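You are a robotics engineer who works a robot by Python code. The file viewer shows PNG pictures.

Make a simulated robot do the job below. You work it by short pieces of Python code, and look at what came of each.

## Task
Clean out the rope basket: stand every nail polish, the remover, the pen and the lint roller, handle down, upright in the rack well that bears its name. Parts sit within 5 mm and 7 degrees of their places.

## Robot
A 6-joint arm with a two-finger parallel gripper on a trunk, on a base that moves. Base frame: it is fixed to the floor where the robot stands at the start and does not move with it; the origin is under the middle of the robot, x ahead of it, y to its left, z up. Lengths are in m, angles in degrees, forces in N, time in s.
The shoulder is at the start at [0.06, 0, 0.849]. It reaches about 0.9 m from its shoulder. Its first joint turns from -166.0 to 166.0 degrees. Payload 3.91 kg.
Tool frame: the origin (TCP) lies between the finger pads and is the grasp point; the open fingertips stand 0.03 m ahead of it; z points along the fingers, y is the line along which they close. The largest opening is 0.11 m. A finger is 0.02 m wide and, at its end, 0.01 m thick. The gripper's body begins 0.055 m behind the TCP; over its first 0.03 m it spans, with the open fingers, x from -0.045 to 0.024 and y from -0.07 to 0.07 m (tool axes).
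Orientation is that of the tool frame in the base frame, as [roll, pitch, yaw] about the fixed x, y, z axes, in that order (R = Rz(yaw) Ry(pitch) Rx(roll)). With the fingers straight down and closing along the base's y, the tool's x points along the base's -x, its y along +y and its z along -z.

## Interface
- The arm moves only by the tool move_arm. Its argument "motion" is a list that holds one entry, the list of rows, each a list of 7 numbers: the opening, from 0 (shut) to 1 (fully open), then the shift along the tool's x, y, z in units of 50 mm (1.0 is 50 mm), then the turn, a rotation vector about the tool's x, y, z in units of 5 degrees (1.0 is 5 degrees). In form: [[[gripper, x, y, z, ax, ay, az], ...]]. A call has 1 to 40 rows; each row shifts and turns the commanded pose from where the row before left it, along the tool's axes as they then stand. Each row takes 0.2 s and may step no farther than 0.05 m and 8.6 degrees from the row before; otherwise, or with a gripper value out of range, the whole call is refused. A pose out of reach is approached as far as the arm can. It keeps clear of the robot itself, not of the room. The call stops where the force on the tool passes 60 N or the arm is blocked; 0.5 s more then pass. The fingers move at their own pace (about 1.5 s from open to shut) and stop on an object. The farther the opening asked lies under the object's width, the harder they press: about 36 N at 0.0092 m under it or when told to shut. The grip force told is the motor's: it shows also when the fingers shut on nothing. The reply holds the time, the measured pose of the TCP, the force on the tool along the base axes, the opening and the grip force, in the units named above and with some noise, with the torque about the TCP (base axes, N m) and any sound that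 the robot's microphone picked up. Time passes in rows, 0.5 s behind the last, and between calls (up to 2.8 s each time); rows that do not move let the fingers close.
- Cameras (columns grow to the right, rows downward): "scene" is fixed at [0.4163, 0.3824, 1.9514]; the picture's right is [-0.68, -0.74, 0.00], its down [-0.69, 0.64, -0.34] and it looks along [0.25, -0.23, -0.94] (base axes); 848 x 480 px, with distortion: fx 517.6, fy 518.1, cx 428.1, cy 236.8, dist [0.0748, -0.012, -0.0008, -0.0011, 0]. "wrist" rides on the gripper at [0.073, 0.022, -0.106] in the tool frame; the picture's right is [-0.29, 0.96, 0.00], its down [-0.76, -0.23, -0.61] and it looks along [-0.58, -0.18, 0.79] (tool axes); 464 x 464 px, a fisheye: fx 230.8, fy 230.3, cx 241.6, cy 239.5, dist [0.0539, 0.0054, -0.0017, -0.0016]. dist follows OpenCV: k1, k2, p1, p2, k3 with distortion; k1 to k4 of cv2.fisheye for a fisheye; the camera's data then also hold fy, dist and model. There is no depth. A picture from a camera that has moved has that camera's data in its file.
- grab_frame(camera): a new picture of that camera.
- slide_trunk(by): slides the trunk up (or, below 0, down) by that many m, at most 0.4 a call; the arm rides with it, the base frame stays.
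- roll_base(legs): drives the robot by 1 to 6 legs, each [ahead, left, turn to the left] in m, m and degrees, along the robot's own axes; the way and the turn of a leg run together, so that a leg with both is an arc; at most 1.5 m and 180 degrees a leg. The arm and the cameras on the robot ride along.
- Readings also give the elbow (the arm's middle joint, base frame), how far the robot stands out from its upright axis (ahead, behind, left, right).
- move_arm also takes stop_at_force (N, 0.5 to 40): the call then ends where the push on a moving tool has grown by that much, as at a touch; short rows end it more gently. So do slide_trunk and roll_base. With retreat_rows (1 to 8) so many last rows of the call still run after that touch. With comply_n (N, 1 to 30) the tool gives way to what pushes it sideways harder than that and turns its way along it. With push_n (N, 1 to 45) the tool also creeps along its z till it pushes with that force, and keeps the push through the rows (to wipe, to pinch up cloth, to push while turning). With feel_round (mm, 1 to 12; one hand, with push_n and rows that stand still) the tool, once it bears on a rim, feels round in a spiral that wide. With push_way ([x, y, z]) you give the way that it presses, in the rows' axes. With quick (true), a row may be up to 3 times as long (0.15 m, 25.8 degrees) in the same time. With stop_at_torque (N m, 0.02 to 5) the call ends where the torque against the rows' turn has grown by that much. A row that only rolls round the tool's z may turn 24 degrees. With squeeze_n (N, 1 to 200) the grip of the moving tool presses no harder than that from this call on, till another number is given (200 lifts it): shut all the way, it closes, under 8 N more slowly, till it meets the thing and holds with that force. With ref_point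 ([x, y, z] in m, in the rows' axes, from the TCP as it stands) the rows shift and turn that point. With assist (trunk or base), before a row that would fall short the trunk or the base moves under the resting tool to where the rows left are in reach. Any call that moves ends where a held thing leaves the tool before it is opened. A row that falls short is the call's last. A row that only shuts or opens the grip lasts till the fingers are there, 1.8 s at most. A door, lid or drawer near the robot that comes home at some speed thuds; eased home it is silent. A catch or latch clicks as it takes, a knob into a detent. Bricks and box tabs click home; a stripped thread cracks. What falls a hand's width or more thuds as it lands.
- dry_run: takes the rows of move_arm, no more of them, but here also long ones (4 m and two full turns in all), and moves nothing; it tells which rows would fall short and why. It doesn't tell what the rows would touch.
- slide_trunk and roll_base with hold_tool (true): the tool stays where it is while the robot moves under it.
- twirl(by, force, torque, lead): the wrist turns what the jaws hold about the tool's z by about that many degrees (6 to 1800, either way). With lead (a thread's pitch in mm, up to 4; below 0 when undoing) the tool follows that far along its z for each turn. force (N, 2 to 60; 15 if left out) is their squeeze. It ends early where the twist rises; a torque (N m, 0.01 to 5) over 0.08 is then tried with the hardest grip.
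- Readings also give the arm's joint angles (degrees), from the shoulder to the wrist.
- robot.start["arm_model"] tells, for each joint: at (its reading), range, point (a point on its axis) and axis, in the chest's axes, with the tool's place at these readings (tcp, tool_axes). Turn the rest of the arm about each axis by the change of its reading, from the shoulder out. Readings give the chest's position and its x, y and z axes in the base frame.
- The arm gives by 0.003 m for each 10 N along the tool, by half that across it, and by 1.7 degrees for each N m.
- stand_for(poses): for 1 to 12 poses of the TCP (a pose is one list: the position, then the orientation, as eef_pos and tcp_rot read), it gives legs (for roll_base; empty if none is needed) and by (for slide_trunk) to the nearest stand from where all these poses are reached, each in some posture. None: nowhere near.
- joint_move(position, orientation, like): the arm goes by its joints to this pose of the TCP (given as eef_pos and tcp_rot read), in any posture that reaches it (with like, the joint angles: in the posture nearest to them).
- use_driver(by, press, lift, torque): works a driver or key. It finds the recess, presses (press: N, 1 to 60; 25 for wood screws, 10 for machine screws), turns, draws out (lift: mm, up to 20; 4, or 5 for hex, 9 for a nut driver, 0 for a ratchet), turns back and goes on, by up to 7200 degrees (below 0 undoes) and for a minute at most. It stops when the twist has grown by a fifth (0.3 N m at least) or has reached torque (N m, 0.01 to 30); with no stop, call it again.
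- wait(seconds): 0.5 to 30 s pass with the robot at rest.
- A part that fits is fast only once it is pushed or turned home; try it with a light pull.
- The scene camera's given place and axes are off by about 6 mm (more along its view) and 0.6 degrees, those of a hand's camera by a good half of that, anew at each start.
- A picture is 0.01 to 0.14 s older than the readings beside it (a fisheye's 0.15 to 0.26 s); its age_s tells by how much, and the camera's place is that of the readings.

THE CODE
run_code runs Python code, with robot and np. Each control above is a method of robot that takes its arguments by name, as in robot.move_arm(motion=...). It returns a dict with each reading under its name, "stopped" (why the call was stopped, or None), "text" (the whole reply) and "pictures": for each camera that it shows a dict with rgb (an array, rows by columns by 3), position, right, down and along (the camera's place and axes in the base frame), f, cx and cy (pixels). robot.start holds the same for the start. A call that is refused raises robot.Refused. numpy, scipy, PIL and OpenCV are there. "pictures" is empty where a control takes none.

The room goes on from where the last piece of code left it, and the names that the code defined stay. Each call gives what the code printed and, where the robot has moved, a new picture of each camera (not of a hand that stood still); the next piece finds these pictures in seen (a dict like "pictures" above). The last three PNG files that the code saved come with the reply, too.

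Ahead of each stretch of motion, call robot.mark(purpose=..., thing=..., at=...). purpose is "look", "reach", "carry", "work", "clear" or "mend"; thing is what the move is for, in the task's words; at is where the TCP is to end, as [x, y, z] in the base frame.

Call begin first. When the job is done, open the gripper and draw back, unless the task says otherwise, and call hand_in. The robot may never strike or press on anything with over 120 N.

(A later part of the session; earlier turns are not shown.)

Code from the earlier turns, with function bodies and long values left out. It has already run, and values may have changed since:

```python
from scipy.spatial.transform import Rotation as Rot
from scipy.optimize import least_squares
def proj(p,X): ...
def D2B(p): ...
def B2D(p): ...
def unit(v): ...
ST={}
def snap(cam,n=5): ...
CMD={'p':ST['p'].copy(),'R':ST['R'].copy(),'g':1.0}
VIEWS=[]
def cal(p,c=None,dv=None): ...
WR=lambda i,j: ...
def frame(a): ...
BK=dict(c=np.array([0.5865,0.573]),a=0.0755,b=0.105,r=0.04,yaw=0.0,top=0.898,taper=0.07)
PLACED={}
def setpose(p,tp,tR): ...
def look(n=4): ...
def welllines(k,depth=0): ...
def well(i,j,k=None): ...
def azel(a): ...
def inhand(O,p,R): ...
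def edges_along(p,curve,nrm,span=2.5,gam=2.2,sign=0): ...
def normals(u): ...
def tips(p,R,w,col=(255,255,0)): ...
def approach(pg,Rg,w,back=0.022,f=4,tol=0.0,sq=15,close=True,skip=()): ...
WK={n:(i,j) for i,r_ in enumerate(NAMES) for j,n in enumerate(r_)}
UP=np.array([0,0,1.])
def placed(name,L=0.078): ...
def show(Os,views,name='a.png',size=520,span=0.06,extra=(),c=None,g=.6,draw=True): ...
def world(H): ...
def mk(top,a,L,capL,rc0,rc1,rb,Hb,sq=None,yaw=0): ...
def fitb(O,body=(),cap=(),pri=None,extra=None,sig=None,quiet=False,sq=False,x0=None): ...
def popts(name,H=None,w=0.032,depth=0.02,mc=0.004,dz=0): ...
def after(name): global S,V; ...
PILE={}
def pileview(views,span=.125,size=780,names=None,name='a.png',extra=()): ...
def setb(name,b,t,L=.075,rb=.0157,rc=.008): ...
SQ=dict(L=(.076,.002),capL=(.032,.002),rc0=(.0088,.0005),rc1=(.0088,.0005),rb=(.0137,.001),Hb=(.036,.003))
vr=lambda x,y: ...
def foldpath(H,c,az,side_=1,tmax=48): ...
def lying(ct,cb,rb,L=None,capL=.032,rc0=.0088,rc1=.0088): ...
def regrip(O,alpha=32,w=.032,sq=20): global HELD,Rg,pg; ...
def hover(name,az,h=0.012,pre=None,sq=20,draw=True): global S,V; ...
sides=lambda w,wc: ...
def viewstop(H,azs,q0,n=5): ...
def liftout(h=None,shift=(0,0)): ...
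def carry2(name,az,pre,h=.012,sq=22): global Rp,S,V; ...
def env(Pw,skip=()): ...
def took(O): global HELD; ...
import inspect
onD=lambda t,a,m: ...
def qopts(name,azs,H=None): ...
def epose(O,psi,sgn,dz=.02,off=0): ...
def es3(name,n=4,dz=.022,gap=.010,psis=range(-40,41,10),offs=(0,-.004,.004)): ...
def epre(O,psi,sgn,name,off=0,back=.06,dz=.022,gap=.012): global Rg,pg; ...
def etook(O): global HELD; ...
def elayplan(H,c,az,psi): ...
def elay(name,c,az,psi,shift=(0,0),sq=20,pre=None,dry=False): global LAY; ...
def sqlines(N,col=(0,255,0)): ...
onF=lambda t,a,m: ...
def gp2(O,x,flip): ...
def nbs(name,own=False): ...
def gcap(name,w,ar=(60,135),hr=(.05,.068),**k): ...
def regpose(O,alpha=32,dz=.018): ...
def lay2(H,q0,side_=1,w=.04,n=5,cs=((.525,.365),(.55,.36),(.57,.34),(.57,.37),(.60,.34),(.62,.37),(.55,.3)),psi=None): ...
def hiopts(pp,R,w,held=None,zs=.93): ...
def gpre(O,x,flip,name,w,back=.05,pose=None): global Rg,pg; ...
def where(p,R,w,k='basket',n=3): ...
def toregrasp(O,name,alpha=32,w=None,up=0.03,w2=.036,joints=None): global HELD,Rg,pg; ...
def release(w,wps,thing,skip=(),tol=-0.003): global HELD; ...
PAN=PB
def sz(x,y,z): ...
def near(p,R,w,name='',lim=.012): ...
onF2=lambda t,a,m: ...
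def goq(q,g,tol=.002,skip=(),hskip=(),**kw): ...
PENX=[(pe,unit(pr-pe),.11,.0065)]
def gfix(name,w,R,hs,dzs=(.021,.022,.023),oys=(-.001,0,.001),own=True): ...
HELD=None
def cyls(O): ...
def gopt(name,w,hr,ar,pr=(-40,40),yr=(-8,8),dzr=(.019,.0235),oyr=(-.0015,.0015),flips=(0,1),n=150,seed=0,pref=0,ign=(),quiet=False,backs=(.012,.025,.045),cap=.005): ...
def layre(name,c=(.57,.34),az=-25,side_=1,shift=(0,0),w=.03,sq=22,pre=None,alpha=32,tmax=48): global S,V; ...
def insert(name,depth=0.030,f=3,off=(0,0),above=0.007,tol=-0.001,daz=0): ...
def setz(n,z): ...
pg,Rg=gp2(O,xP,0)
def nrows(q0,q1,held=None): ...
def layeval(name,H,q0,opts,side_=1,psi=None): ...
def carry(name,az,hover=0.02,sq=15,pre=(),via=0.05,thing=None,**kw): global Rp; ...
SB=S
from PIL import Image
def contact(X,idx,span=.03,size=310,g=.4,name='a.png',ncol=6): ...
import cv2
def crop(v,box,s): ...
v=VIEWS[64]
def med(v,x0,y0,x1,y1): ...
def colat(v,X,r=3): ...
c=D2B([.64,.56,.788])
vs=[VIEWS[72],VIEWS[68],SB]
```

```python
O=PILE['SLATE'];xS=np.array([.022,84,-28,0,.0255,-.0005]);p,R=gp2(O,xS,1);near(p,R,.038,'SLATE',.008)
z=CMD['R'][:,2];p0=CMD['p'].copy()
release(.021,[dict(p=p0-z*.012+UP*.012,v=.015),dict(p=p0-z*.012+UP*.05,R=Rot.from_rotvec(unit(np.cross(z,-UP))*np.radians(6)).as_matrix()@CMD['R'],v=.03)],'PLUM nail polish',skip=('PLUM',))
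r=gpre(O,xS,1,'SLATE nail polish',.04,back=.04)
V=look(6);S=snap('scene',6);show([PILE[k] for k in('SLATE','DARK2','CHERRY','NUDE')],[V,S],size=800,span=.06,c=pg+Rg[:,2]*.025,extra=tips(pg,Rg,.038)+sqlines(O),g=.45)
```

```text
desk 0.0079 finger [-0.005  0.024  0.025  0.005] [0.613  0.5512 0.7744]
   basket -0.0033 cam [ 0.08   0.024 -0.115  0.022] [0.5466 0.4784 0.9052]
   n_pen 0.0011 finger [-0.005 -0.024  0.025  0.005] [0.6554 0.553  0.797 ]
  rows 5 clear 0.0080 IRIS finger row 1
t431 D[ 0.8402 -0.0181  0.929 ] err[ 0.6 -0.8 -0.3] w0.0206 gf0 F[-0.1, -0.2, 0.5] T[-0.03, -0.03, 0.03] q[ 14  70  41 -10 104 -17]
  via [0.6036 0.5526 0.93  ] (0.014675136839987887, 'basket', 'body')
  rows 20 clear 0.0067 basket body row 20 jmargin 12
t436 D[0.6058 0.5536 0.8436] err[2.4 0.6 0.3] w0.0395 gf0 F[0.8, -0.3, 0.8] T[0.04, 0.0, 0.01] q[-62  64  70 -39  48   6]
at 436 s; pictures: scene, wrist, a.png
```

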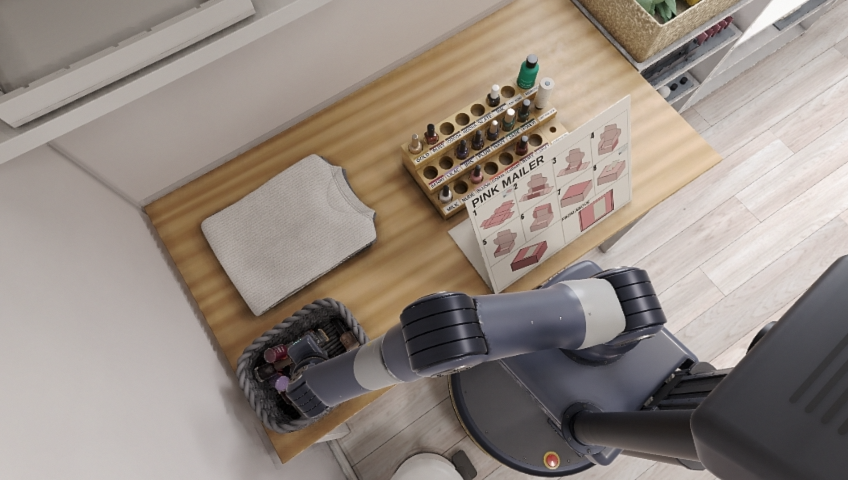

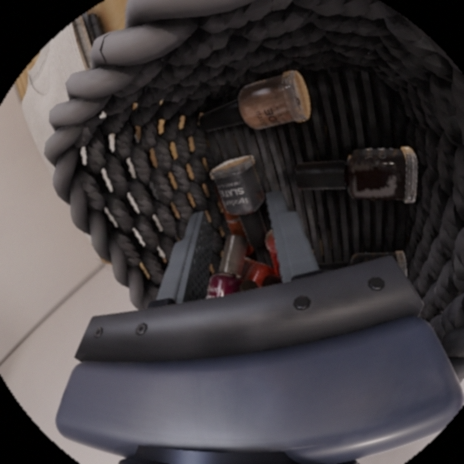

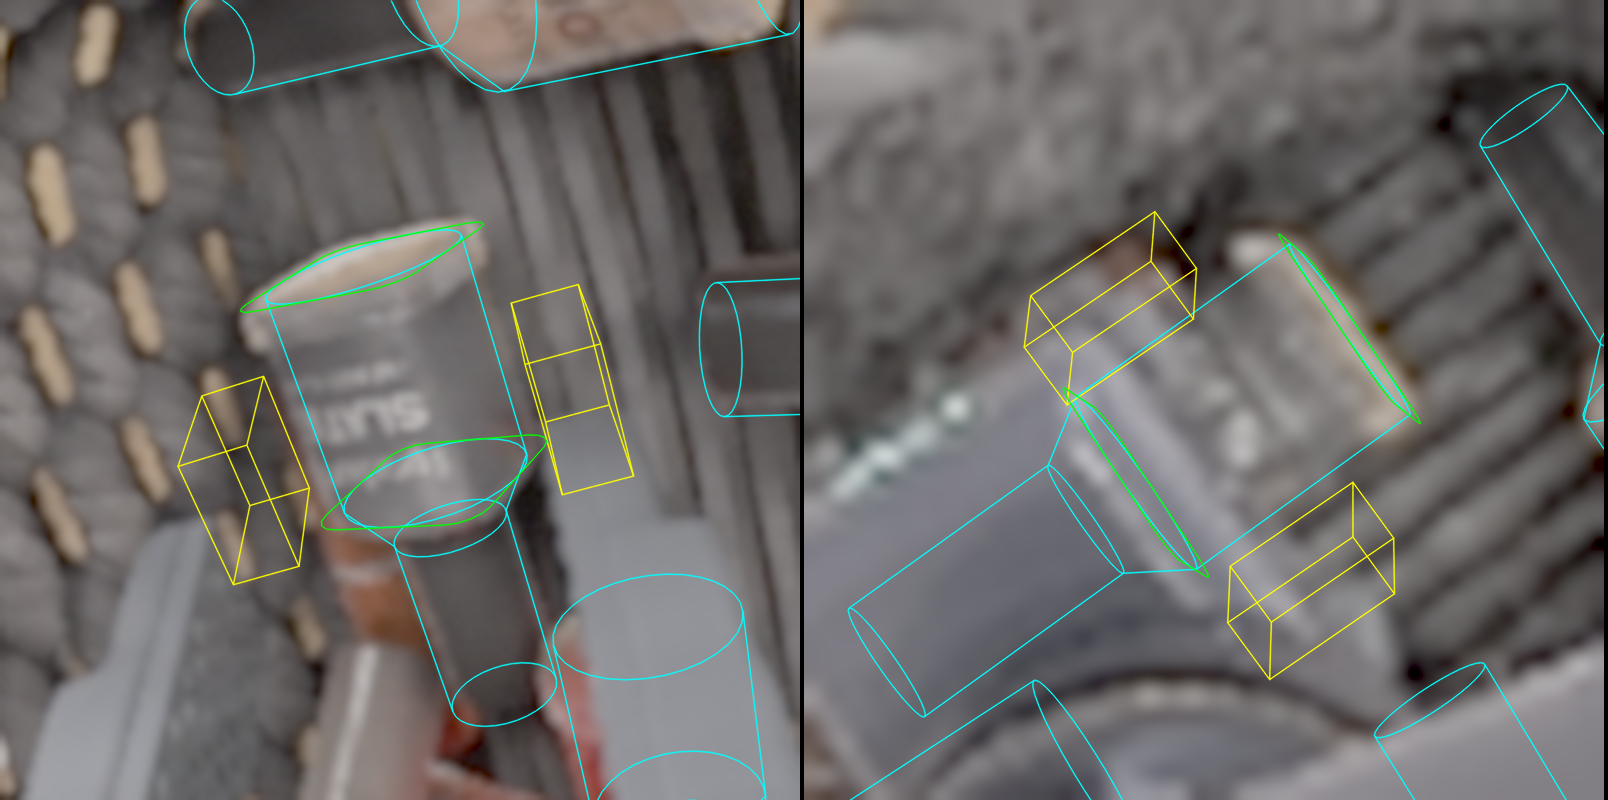

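```python
def unwarp(v,o,ex,ey,wx,wy,s=12000,g=.45):
    xs,ys=np.meshgrid(np.arange(int(wx*s))/s,np.arange(int(wy*s))/s);P=o+xs[...,None]*ex+ys[...,None]*ey
    U=proj(cal(v),P.reshape(-1,3)).reshape(*xs.shape,2).astype(np.float32);im=cv2.remap(v['rgb'].astype(np.float32),U[...,0],U[...,1],cv2.INTER_CUBIC)
    im=np.clip(im/np.percentile(im,99.5),0,1)**g;return (im*255).astype(np.uint8)
Vh=look(20)
im=unwarp(Vh,D2B([.556,.5272,.803]),-UP,D2B([-1,0,0]),.036,.048)
Image.fromarray(np.hstack([im,im[:,::-1],crop(Vh,(345,135,425,207),8)[:im.shape[0]]*2])).save('a.png')
for x in([.025,81,-28,0,.0255,-.0005],[.026,81,-29,0,.0255,-.0005]): p,R=gp2(O,np.array(x),1);near(p,R,.038,'SLATE',.008)
```

```text
desk 0.0077 finger [-0.005  0.024  0.025  0.005] [0.613  0.5542 0.7742]
   basket -0.0006 finger [-0.005 -0.024  0.025  0.005] [0.6554 0.556  0.7967]
   n_pen 0.0007 finger [-0.005 -0.024  0.025  0.005] [0.6554 0.556  0.7967]
   desk 0.0074 finger [-0.005  0.024  0.025  0.005] [0.6132 0.5552 0.7739]
   basket -0.0004 finger [-0.005 -0.024  0.025  0.005] [0.6551 0.557  0.7971]
   n_pen 0.0010 finger [-0.005 -0.024  0.025  0.005] [0.6551 0.557  0.7971]
at 436 s; pictures: a.png
```

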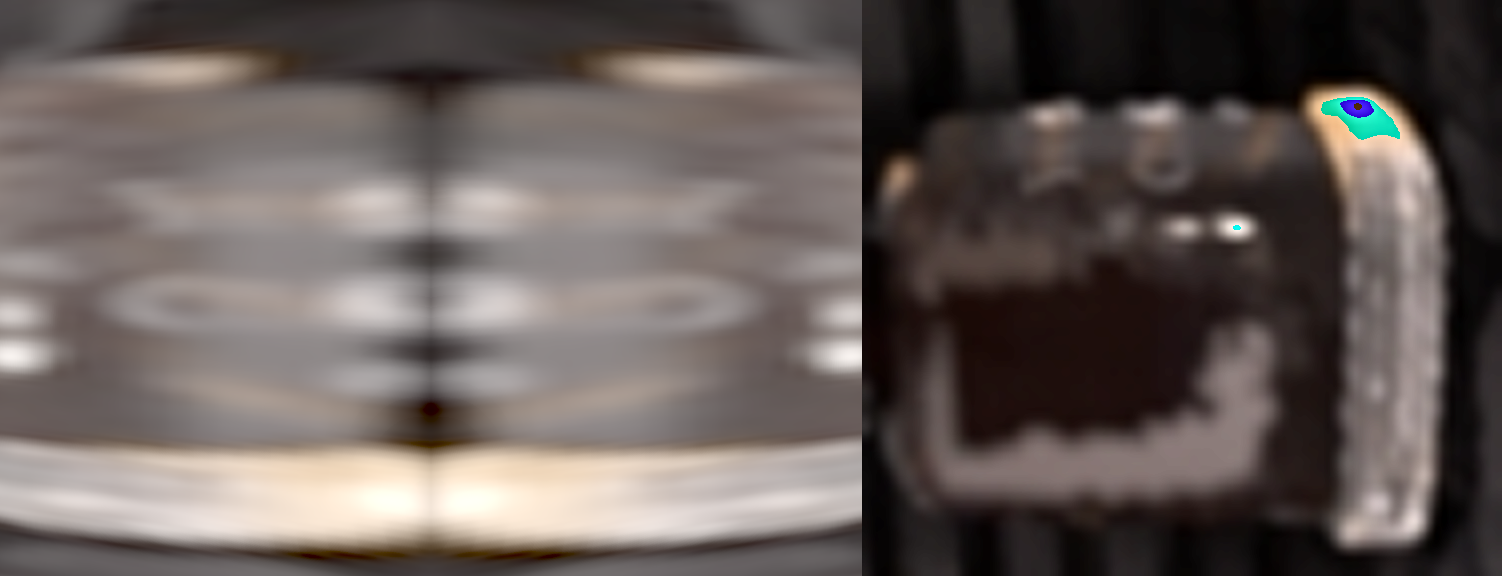

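```python
PILE['COCOA']=PILE.pop('DARK2');PILE['MOCHA']=PILE.pop('BROWN');PILE['TOP COAT']=PILE.pop('DARK')
xS=np.array([.025,81,-29,0,.0255,-.0003]);pg,Rg=gp2(O,xS,1)
r=approach(pg,Rg,.0385,tol=-.002,sq=22)
print(took(O),HELD['b'],HELD['a'])
V=look(6);S=snap('scene',6);show([O],[V,S],size=700,span=.05,extra=tips(CMD['p'],CMD['R'],ST['w']),g=.42)
```

```text
rows 8 clear -0.0002 basket finger row 8 jmargin 48
t439 D[0.62   0.5538 0.8108] err[ 15.5  -1.4 -32.6] w0.0382 gf0 F[0.3, 0.4, -0.7] T[0.0, 0.02, -0.02] q[-61  69  65 -41  50   7] STOP: stopped in row 8: the force on the tool changed by as much as was asked; the commanded pose now lies on the row's line, as far along as the tool got
  left to go 0.0036
t440 D[0.6195 0.5533 0.811 ] err[-0.5 -0.4  0.2] w0.0315 gf18 F[-1.0, 1.8, 2.1] T[-0.04, 0.01, 0.03] q[-61  69  65 -41  50   7] mean force: [-0.7, 0.23, 0.55]
True [0.0243 0.     0.0331] [-0.9878  0.     -0.1556]
at 440 s; pictures: scene, wrist, a.png
```

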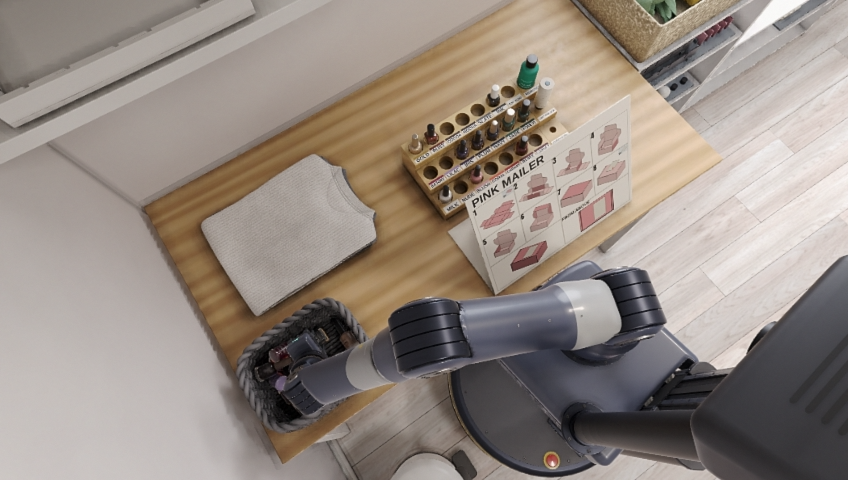

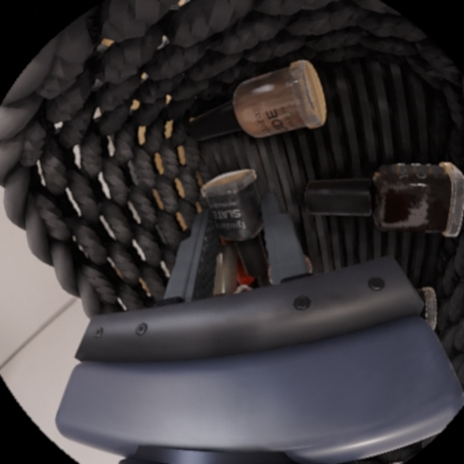

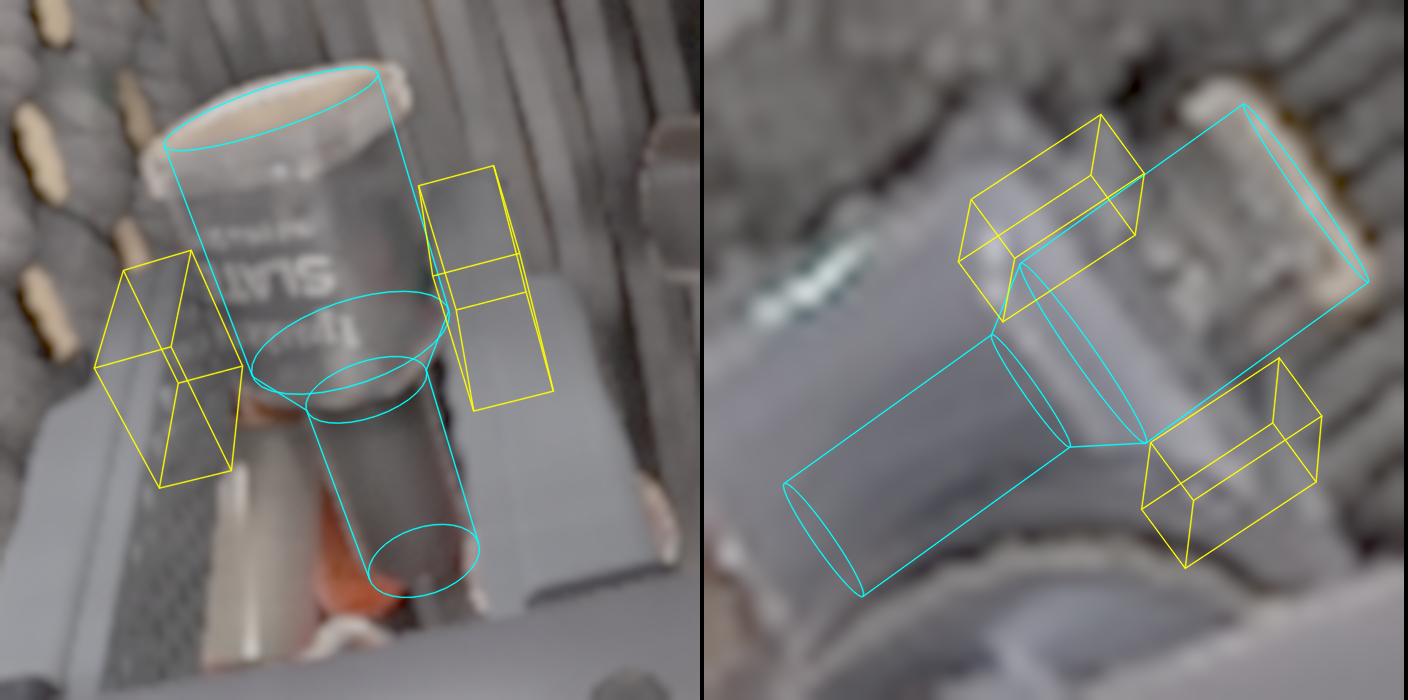

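```python
PILE.pop('SLATE');p=CMD['p'].copy()
pre=[dict(p=p+UP*.012+D2B([-.005,-.001,0]),v=.008),dict(p=p+UP*.045+D2B([-.014,-.008,0]),v=.02),dict(p=p+UP*.125+D2B([-.02,-.02,0]),v=.035,b=2)]
r=layre('SLATE nail polish',pre=pre,w=.043)
```

```text
rows 25 clear 0.0039 basket body row 2 jmargin 45
t445 D[0.5466 0.3507 0.8212] err[ 0.6 -0.6 -1.7] w0.0305 gf20 F[-0.6, 0.5, -0.6] T[0.01, -0.04, 0.01] q[-39  50 106  19  28  55]
  rows 7 clear 0.0089 desk finger row 7 jmargin 46
t447 D[0.5462 0.3509 0.8081] err[ -0.   -0.1 -14.2] w0.0305 gf20 F[0.0, -0.5, 0.1] T[0.0, 0.01, 0.0] q[-39  53 106  20  26  54] STOP: stopped in row 6: the force on the tool changed by as much as was asked; the commanded pose now lies on the row's line, as far along as the tool got
  above plan by 0.0032
  rows 11 clear 0.0030 start contact row 0
t450 D[0.6079 0.3232 0.8215] err[ 0.2  0.8 -0.2] w0.0358 gf0 F[-0.4, -1.0, 0.0] T[-0.01, 0.02, -0.04] q[-14  71  79  39  80  22]
at 451 s; pictures: scene, wrist, a.png
```

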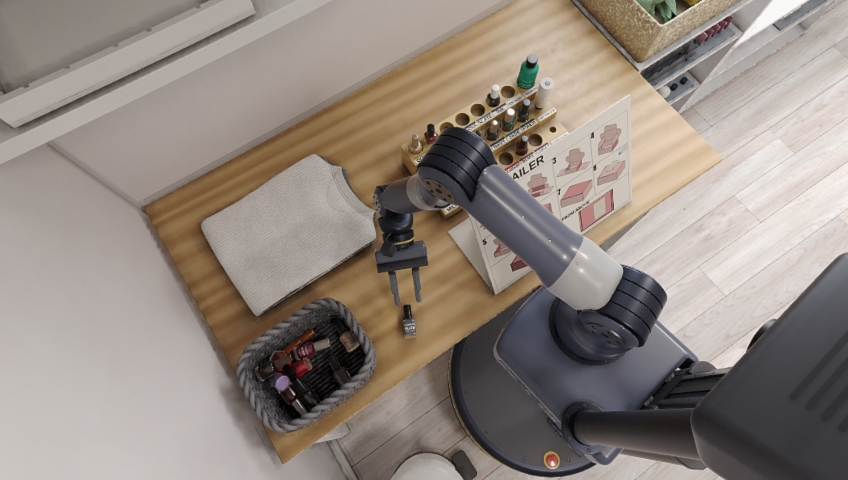

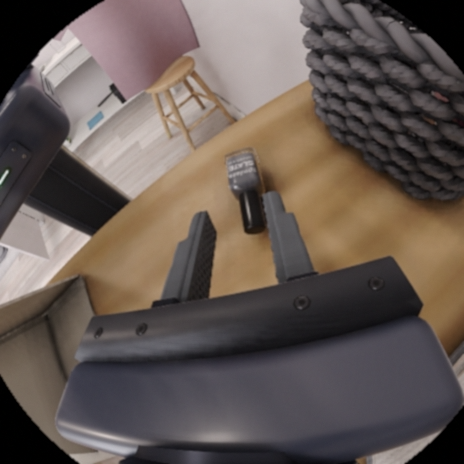

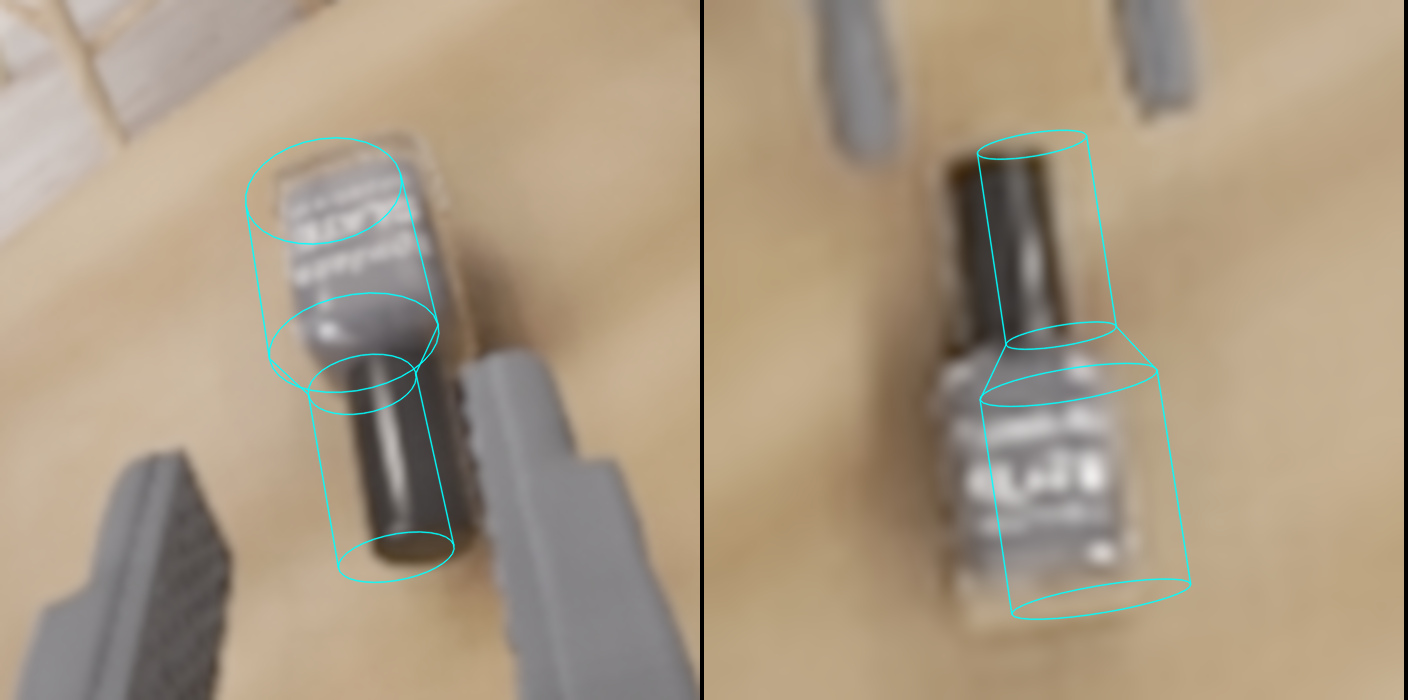

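```python
O=lying((990,157),(1050,612),.0138,L=.0745)
O=fitb(O,body=[(275,175),(298,320),(340,150),(412,135),(448,205),(475,320),(938,400),(955,590),(1115,400),(1140,570),(1050,617)],cap=[(348,410),(372,545),(420,564),(470,535),(445,400),(943,190),(960,330),(1045,180),(1068,320),(990,153)],pri=dict(SQ,L=(.074,.0007)),extra=onD,sq=True,x0=UP)
r=regrip(O,w=.03);print(HELD['b'],HELD['a']);o=popts('SLATE',w=.026)
```

```text
lying [0.5895 0.3387 0.7753] [-26.   0.] L 0.0745
  top [0.5884 0.3377 0.7756] base [0.5232 0.3701 0.7748] +- [0.6 0.5 0.8] az/el [-26.   1.] {'L': np.float64(72.8), 'capL': np.float64(32.0), 'rc0': np.float64(8.7), 'rc1': np.float64(8.8), 'rb': np.float64(13.9), 'Hb': np.float64(36.0)} res [ 1.   0.  -1.7 -1.9  0.2  0.2  0.3  1.5 -0.3  0.2  0.3  1.2  0.4  0.2 -2.7 -3.9  1.1  1.2 -2.  -0.9 -0.6]
  rows 7 clear 0.0038 desk finger row 7 jmargin 35
t453 D[0.5863 0.3394 0.7883] err[0.5 0.4 0.3] w0.0308 gf0 F[-0.7, -0.2, 0.7] T[-0.03, -0.01, 0.02] q[-17  74  80  44  74  20]
t454 D[0.5865 0.3394 0.7883] err[0.5 0.1 0.2] w0.0174 gf18 F[0.2, -0.1, 0.0] T[-0.03, -0.02, -0.03] q[-17  74  80  43  75  20] mean force: [0.1, -0.11, 0.13]
[0.0265 0.     0.0663] [-0.5286  0.     -0.8488]
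SLATE -160:9(INK-finger)/v18 -150:10(INK-finger)/v12 -140:11(INK-finger)/v8 -130:13/v4 -120:16/v2 -110:18/v-0 -100:21/v-2 -90:21/v-5 -80:21/v-7 -70:19/v-9 -60:16/v-9 -50:13/v-20 -40:11(INK-finger)/v-22 -30:10(INK-finger)/v-10 -20:9(INK-finger)/v-3 -10:9(INK-finger)/v-6 0:7(INK-finger)/v0 10:7(INK-finger)/v5 20:7(INK-finger)/v16 30:5(INK-finger)/v21 80:8(INK-finger)/v54
at 454 s; pictures: scene, wrist
```

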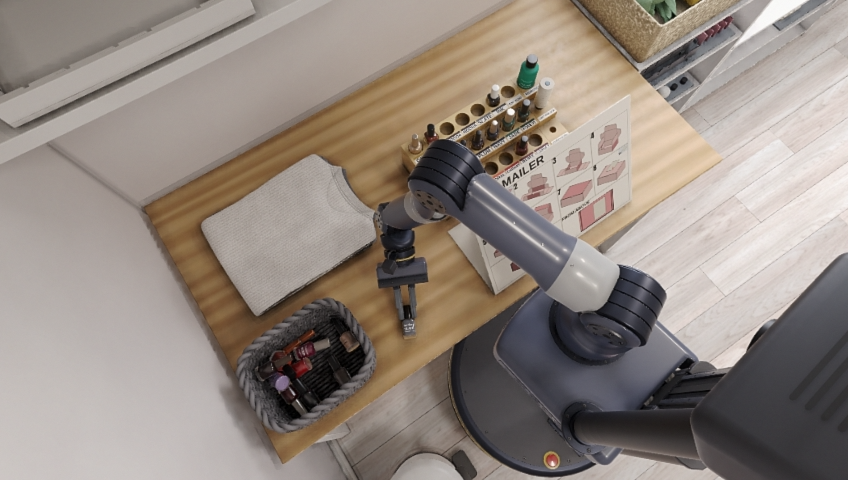

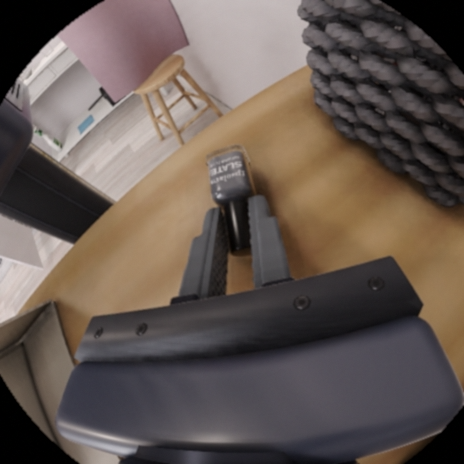

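```python
V=look(6);S=snap('scene',6);W=world(HELD);W['sq']=unit(np.cross(W['a'],CMD['R'][:,1]));show([W],[V,S],size=700,span=.05,extra=sqlines(W),name='b.png');show([W],[V,S],size=700,span=.05,draw=False)
```

```text
at 454 s; pictures: b.png, a.png
```

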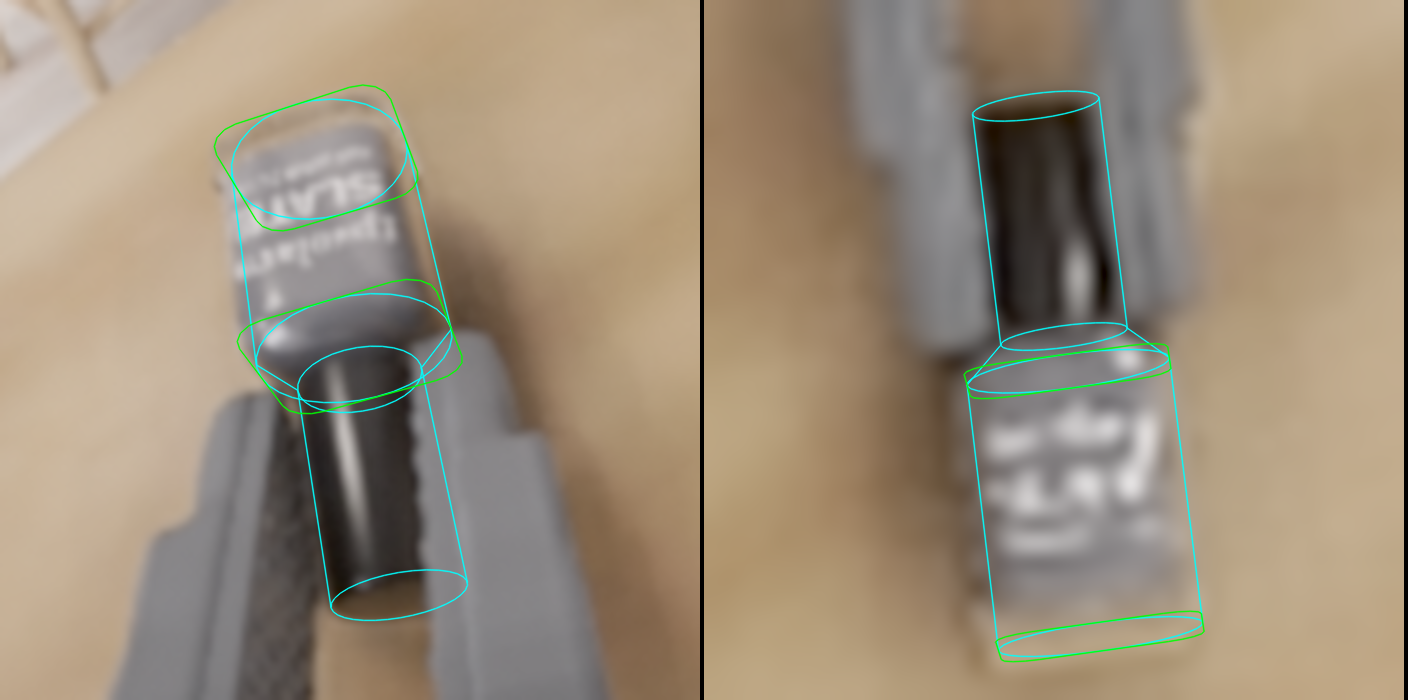

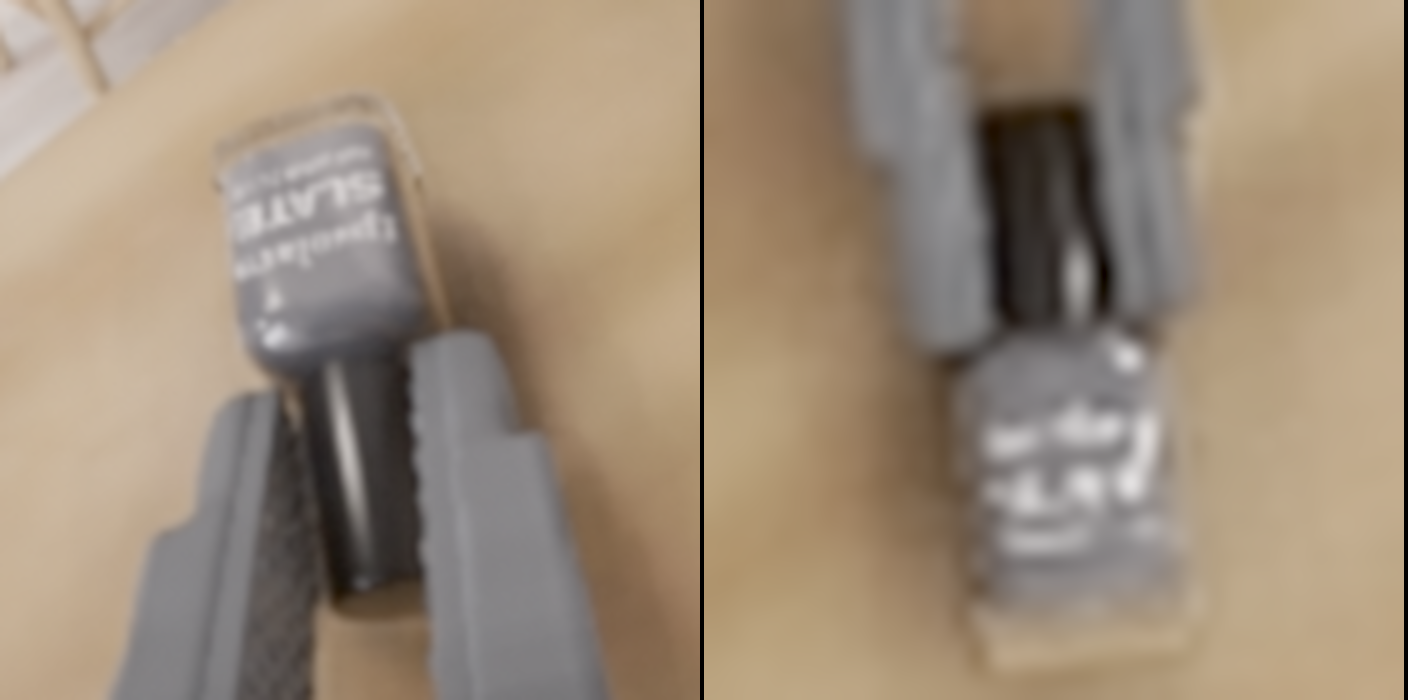

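```python
HELD['prof']=[(0,.0134),(.036,.0134)]+list(HELD['prof'][2:])
r=hover('SLATE',-70,draw=False)
W=world(HELD);W['sq']=unit(np.cross(W['a'],CMD['R'][:,1]));show([W],[V],size=800,span=.04,extra=sqlines(W)+welllines(WK['SLATE']),c=W['b']+UP*.01)
```

```text
rows 20 clear 0.0120 rack held row 20 jmargin 38
t458 D[ 0.8755 -0.0574  0.9293] err[-1.5 -0.2  0.5] w0.0172 gf22 F[0.2, -0.1, -0.4] T[0.02, -0.03, 0.0] q[ 11  52  76 -42  46  96]
  localize: only 1 wells
at 458 s; pictures: scene, wrist, a.png
```

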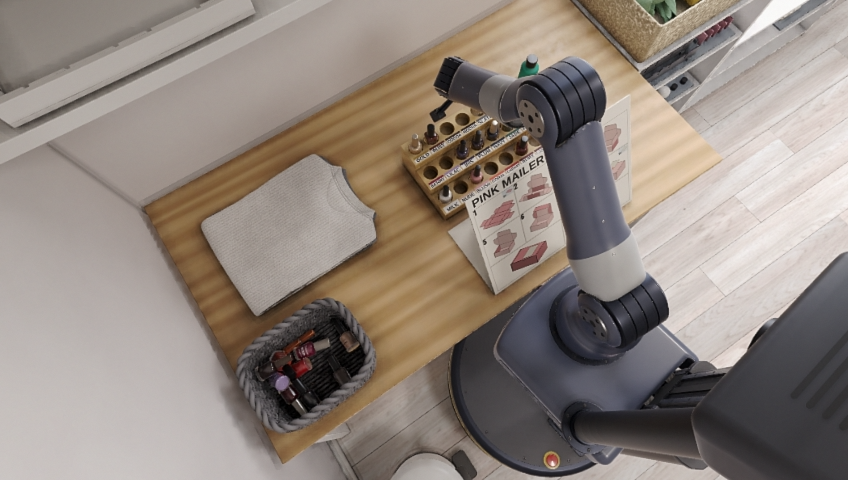

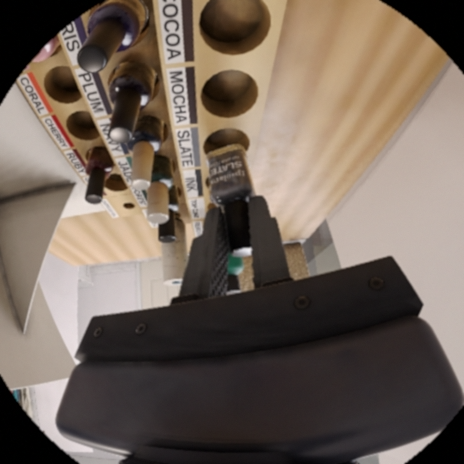

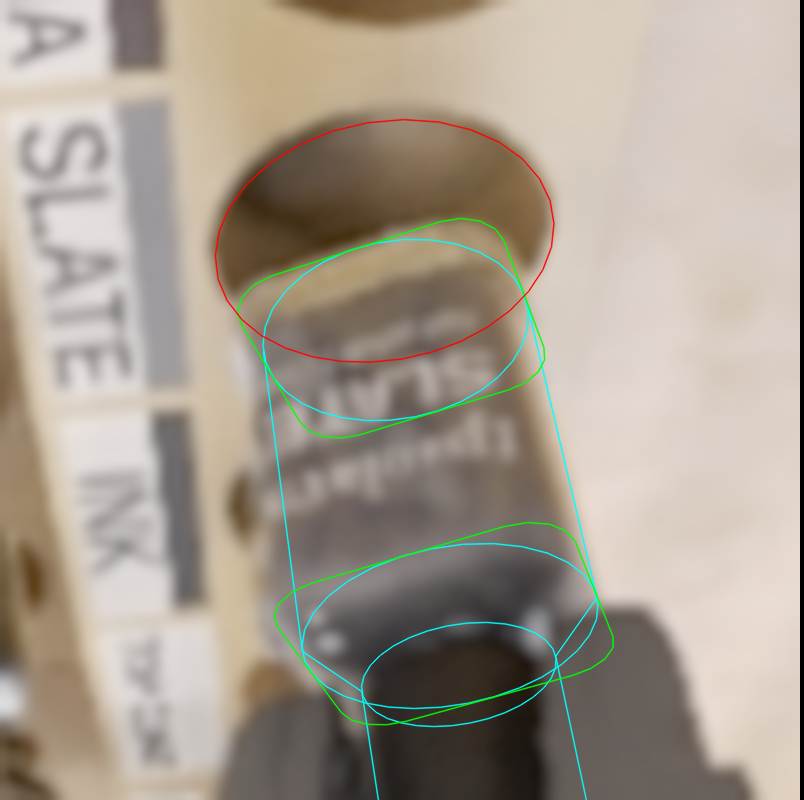

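```python
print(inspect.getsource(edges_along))
def localize2(v,apply=True,H=None):
    a=np.linspace(0,2*np.pi,48,endpoint=False);w=dict(v);x=np.zeros(6);H=HELD if H is None else H
    pose=lambda x:(v['tp']+x[:3],Rot.from_rotvec(x[3:]).as_matrix()@v['tR'])
    from scipy.spatial import ConvexHull
    from matplotlib.path import Path
    def hull(Ob):
        e1,e2=frame(Ob['a']);P=np.vstack([Ob['b']+Ob['a']*h+(r*1.3+.002)*(np.outer(np.cos(a),e1)+np.outer(np.sin(a),e2)) for h,r in Ob['prof']]);U=proj(cal(v),P);return U[ConvexHull(U).vertices]
    occ=[hull(world(H))] if H else []
    occ+=[hull(mk(well(*WK[n])+UP*.056,UP,.075,.033,.009,.008,.0155,.036)) for n in WK if n in PLACED or n.lower() in PLACED]
    occ+=[np.array([[165,310],[195,200],[270,185],[320,280]])]
    for span in(4,2.5,1.6):
        setpose(w,*pose(x));pc=cal(w);XS=[];ES=[];NS=[]
        for n,k in WK.items():
            if n in PLACED or n.lower() in PLACED or n=='PEN': continue
            X=well(*k)+WR(*k)*.99*np.c_[np.cos(a),np.sin(a),0*a];ring=proj(pc,X);nr=normals(ring)
            ok=(np.hypot(*(ring-[pc['cx'],pc['cy']]).T)<245)&(ring.min(1)>7)&(ring.max(1)<456)&(ring[:,1]<300-(ring[:,0]-150)*.19)
            for o in occ: ok&=~np.array([cv2.pointPolygonTest(o.astype(np.float32),(float(p[0]),float(p[1])),False)>=0 for p in ring])
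            if k[0]<2 and (pc['position']-well(*k))@D2B([1,0,0])>.03: continue
            if ok.sum()<8 or np.ptp(ring,axis=0).min()<12: continue
            e,st=edges_along(v,ring[ok],nr[ok],span,1,1);gd=st>.002;XS.append(X[ok][gd]);ES.append(e[gd]);NS.append(nr[ok][gd])
        if not XS: print('  localize2: nothing');return
        X,E,N=map(np.vstack,(XS,ES,NS))
        def res(x):
            setpose(w,*pose(x));return np.r_[((proj(cal(w),X)-E)*N).sum(1)/.6,x[:3]/.0012,x[3:]/np.radians(.2)]
        s=least_squares(res,x,x_scale=1e-3,loss='soft_l1',f_scale=.7);x=s.x
    print('  localize2',len(XS),'wells',len(X),'pts shift',np.round(B2D(x[:3])*1e3,1),np.round(np.degrees(x[3:]),2),'med %.2f'%(.6*np.median(np.abs(s.fun[:-6]))))
    if apply: setpose(v,*pose(x));CMD['p'],CMD['R']=v['tp'].copy(),v['tR'].copy()
localize2(V)
W=world(HELD);W['sq']=unit(np.cross(W['a'],CMD['R'][:,1]));show([W],[V],size=800,span=.04,extra=sqlines(W)+welllines(WK['SLATE']),c=W['b']+UP*.01)
```

```text
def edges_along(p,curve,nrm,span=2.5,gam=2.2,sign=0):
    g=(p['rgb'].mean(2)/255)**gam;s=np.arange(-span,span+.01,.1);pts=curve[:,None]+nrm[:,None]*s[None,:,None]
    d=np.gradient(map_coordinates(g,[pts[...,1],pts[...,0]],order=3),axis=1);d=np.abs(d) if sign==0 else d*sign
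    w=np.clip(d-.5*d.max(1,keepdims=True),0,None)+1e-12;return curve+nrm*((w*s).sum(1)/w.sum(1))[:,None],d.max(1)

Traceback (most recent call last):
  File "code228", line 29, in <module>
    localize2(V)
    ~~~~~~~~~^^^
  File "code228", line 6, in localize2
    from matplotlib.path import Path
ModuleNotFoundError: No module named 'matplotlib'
at 458 s; pictures: none, as the robot has not moved
```

```python
src=inspect.getsource(localize2).replace("    from matplotlib.path import Path\n","");exec(src)
localize2(V)
W=world(HELD);W['sq']=unit(np.cross(W['a'],CMD['R'][:,1]));show([W],[V],size=800,span=.04,extra=sqlines(W)+welllines(WK['SLATE']),c=W['b']+UP*.01);print(B2D(W['b']-well(*WK['SLATE'])))
```

```text
localize2 3 wells 107 pts shift [0.  1.3 1.6] [-0.91  0.04 -0.23] med 0.18
[-0.0004 -0.0001  0.0139]
at 458 s; pictures: a.png
```

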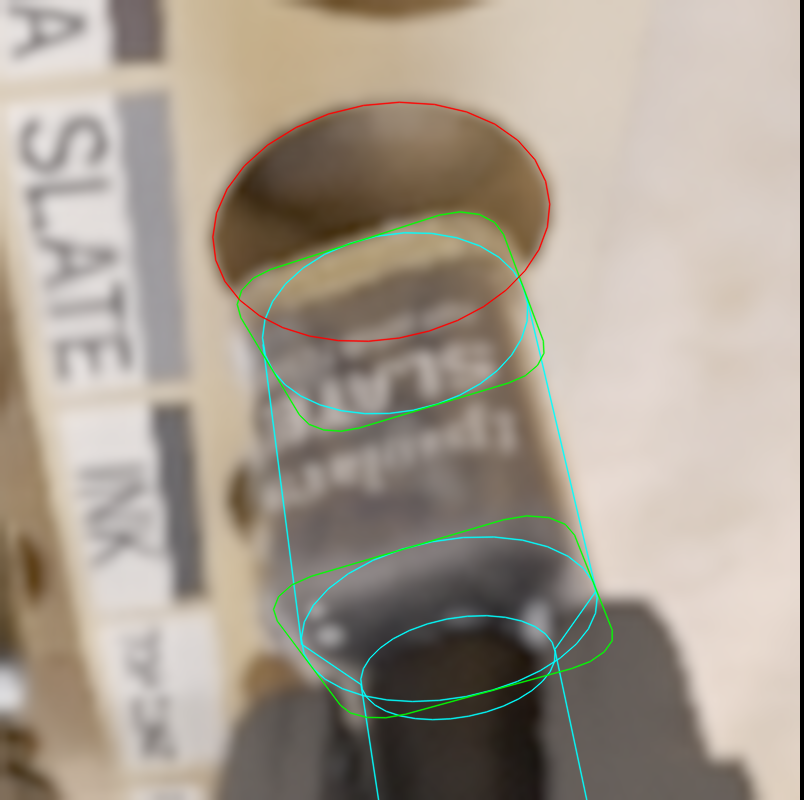

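```python
d=insert('SLATE',tol=-.004,depth=.027,off=(.0005,0));after('SLATE');SB=S;PB=[PAN[0]]
```

```text
rows 10 clear 0.0144 rack finger row 10 jmargin 61
t460 D[ 0.8782 -0.0576  0.8973] err[  1.5  -1.9 -33.2] w0.0172 gf21 F[0.6, -0.1, -1.0] T[0.01, 0.03, -0.02] q[ 11  56  76 -43  44  98] STOP: stopped in row 9: the force on the tool changed by as much as was asked; the commanded pose now lies on the row's line, as far along as the tool got
  base rel. well [ 0.0012  0.0005 -0.0197]
at 460 s; pictures: scene, wrist, a.png
```

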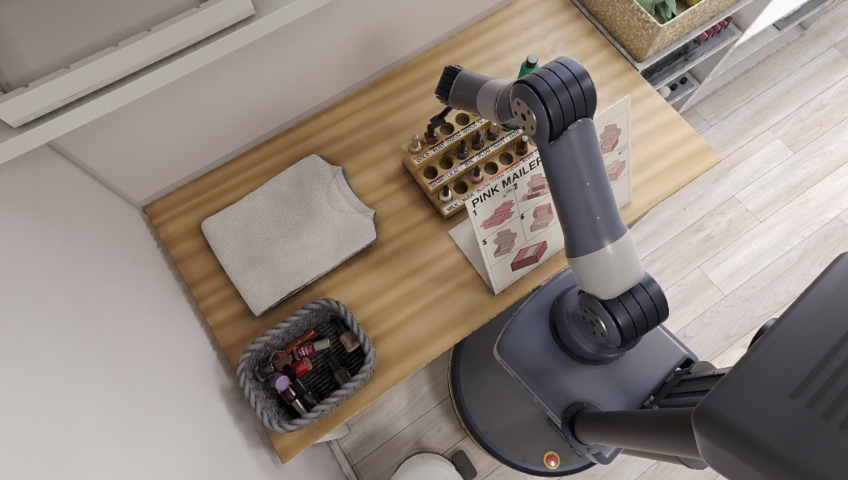

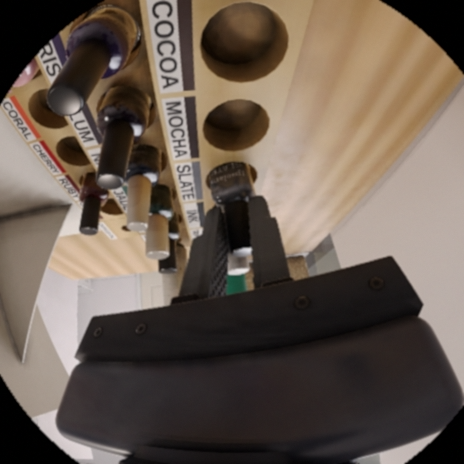

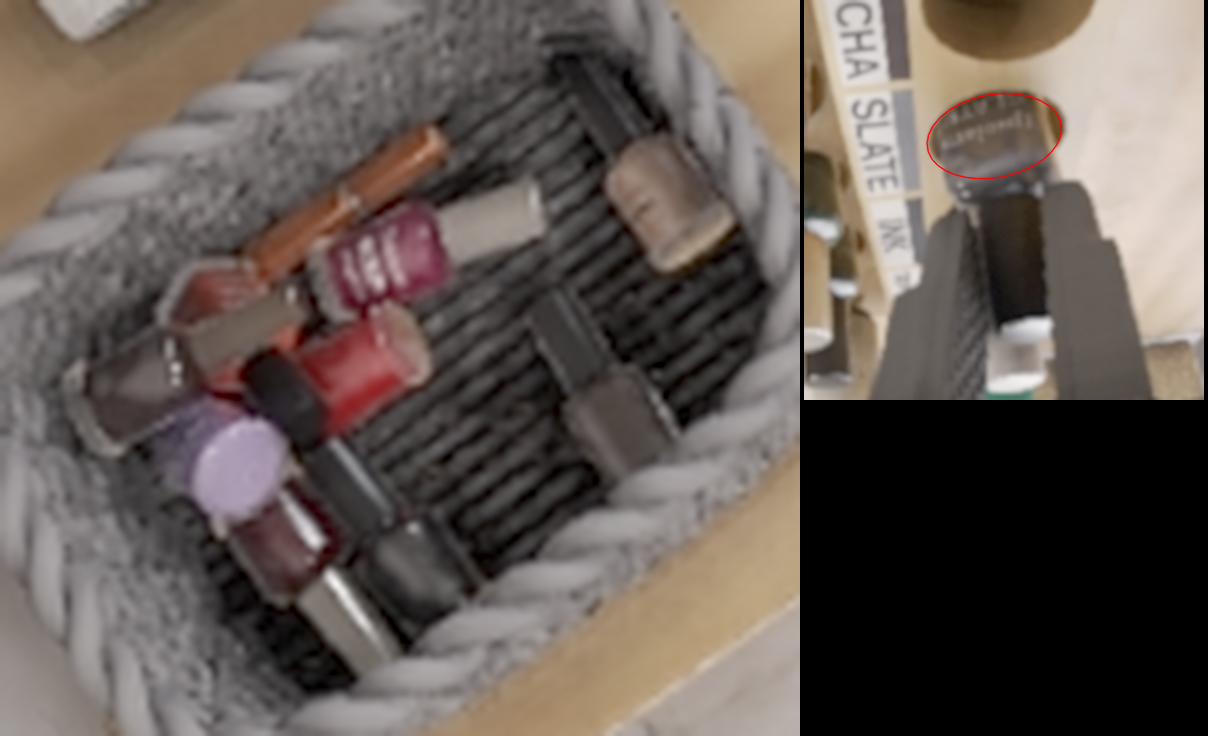

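```python
placed('SLATE',.074)
setb('BERRY',sz(322,288,.7865),sz(540,207,.7865),L=.075,rb=.015,rc=.0098);print(B2D(PILE['BERRY']['b']),azel(PILE['BERRY']['a']))
pe=sz(440,138,.779);PENX=[(pe,unit(sz(255,265,.779)-pe),.11,.0065)];print(B2D(pe),azel(PENX[0][1]))
PILE['CHERRY']['b']=PILE['CHERRY']['b']+D2B([-.002,-.001,0])
gC=gcap('COCOA',.028,ar=(45,80),hr=(.054,.064),pr=(-20,20),yr=(-3,3),dzr=(.016,.022),pref=.0003,flips=(1,),cap=.004)
gM=gcap('MOCHA',.026,ar=(25,70),hr=(.054,.062),pr=(-10,30),yr=(-3,3),dzr=(.018,.022),pref=.0002,flips=(1,),cap=.004)
gB=gcap('BERRY',.028,ar=(45,90),hr=(.054,.062),pr=(-20,20),yr=(-3,3),dzr=(.018,.022),pref=.0003,flips=(1,0),cap=.004)
for n,g_ in(('COCOA',gC),('MOCHA',gM),('BERRY',gB)):
    for x,f in g_:
        p,R=gp2(PILE[n],x,f);popts(n,inhand(PILE[n],p,R),w=.026,mc=.002)
```

```text
[0.6332 0.6007 0.7865] (np.float64(-104.01025612725212), np.float64(0.0))
[0.6566 0.543  0.779 ] (np.float64(91.34194165834434), np.float64(1.724608534211659e-13))
COCOA f1 h0.059 a69 phi-4 yaw-0 dz0.0176 oy-0.0001 -> 4.2 basket body [[-48, 73, 55, 16, 68, 49]] 0.004 basket
MOCHA f1 h0.054 a26 phi8 yaw1 dz0.0187 oy-0.0006 -> -2.7 n_CORAL finger [[-47, 65, 86, 140, 30, 15]] -0.003 n_CORAL
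BERRY f1 h0.055 a74 phi17 yaw0 dz0.0190 oy0.0006 -> 4.2 basket body [[-55, 63, 80, -36, 21, -163]] 0.004 n_COCOA
BERRY f0 h0.056 a61 phi13 yaw-0 dz0.0207 oy0.0005 -> -5.1 basket flange [[-52, 62, 89, -121, 4, 100]] -0.005 basket
COCOA none
MOCHA -169:6(SLATE-finger)/v44 -159:6(SLATE-finger)/v37 -149:6(SLATE-finger)/v30 -139:7(SLATE-finger)/v26 -129:9(SLATE-finger)/v23 -119:11(SLATE-finger)/v19 -109:14/v14 -99:17/v6 -89:20/v-2 -79:17/v-2 -69:14/v3 -59:11(SLATE-finger)/v8 -49:8(SLATE-finger)/v0 -39:6(SLATE-finger)/v-2 -29:5(SLATE-finger)/v4 -19:5(SLATE-finger)/v8 -9:5(SLATE-finger)/v3 1:4(SLATE-finger)/v-4 11:4(SLATE-finger)/v3 21:5(SLATE-finger)/v11 31:4(SLATE-finger)/v18 41:3(SLATE-finger)/v23 51:4(SLATE-finger)/v27 61:6(SLATE-finger)/v29 71:9(SLATE-finger)/v34 81:13/v40 91:16/v47 101:12/v54 111:9(SLATE-finger)/v60 121:7(SLATE-finger)/v64 131:5(SLATE-finger)/v66 141:5(SLATE-finger)/v66 151:5(SLATE-finger)/v65
BERRY -100:2(rack-finger)/v-27 -50:3(rack-finger)/v-15 -40:5(rack-finger)/v-13
BERRY -120:5(rack-finger)/v-28 -110:5(rack-finger)/v-30 -100:4(rack-finger)/v-29 -90:3(rack-finger)/v-23 -80:3(rack-finger)/v-17 -70:4(rack-finger)/v-10 -60:5(rack-finger)/v-6 -50:6(rack-finger)/v-14 -40:6(card-body)/v-4
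at 460 s; pictures: none, as the robot has not moved
```

```python
pileview([SB],span=.07,size=700,names=['MOCHA','CORAL','LILAC','CHERRY','BERRY']) if 0 else show([PILE[k] for k in('MOCHA','CORAL','LILAC','CHERRY','BERRY')],[SB],size=900,span=.07,c=D2B([.62,.62,.82]),g=.5)
for ar in((30,42),(42,54)):
    gM=gcap('MOCHA',.024,ar=ar,hr=(.056,.066),pr=(-30,30),yr=(-4,4),dzr=(.019,.023),flips=(1,),cap=.004)
    p,R=gp2(PILE['MOCHA'],*gM[0]);o=popts('MOCHA',inhand(PILE['MOCHA'],p,R),w=.026,mc=.006)
```

```text
MOCHA f1 h0.066 a42 phi4 yaw4 dz0.0230 oy0.0010 -> 1.6 n_CORAL finger [[-48, 60, 82, 87, 13, 74]] 0.002 n_CORAL
MOCHA -136:13/v-10 -126:16/v-14 -116:19/v-18 -106:22/v-19 -96:26/v-24 -86:18/v-26 -76:17/v-29 -66:21/v-35 -56:18/v-37 -46:16/v-39 -36:14/v-40 -26:12/v-15 -16:12(SLATE-finger)/v-4 -6:12(SLATE-finger)/v-4 4:12/v-1 14:11(SLATE-finger)/v11 24:7(SLATE-finger)/v21 74:7(SLATE-finger)/v63 84:11(SLATE-finger)/v71 94:13/v78 104:9(remover-cam)/v85 114:8(SLATE-finger)/v90
MOCHA f1 h0.066 a54 phi2 yaw-0 dz0.0230 oy0.0010 -> 2.9 n_CORAL finger [[-50, 60, 74, 25, 22, 134]] 0.003 n_CORAL
MOCHA -120:19/v-32 -110:22/v-29 -100:21/v-31 -60:19/v-12 -50:17/v-5 -40:14/v-10 -30:13/v-5
at 460 s; pictures: a.png
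```

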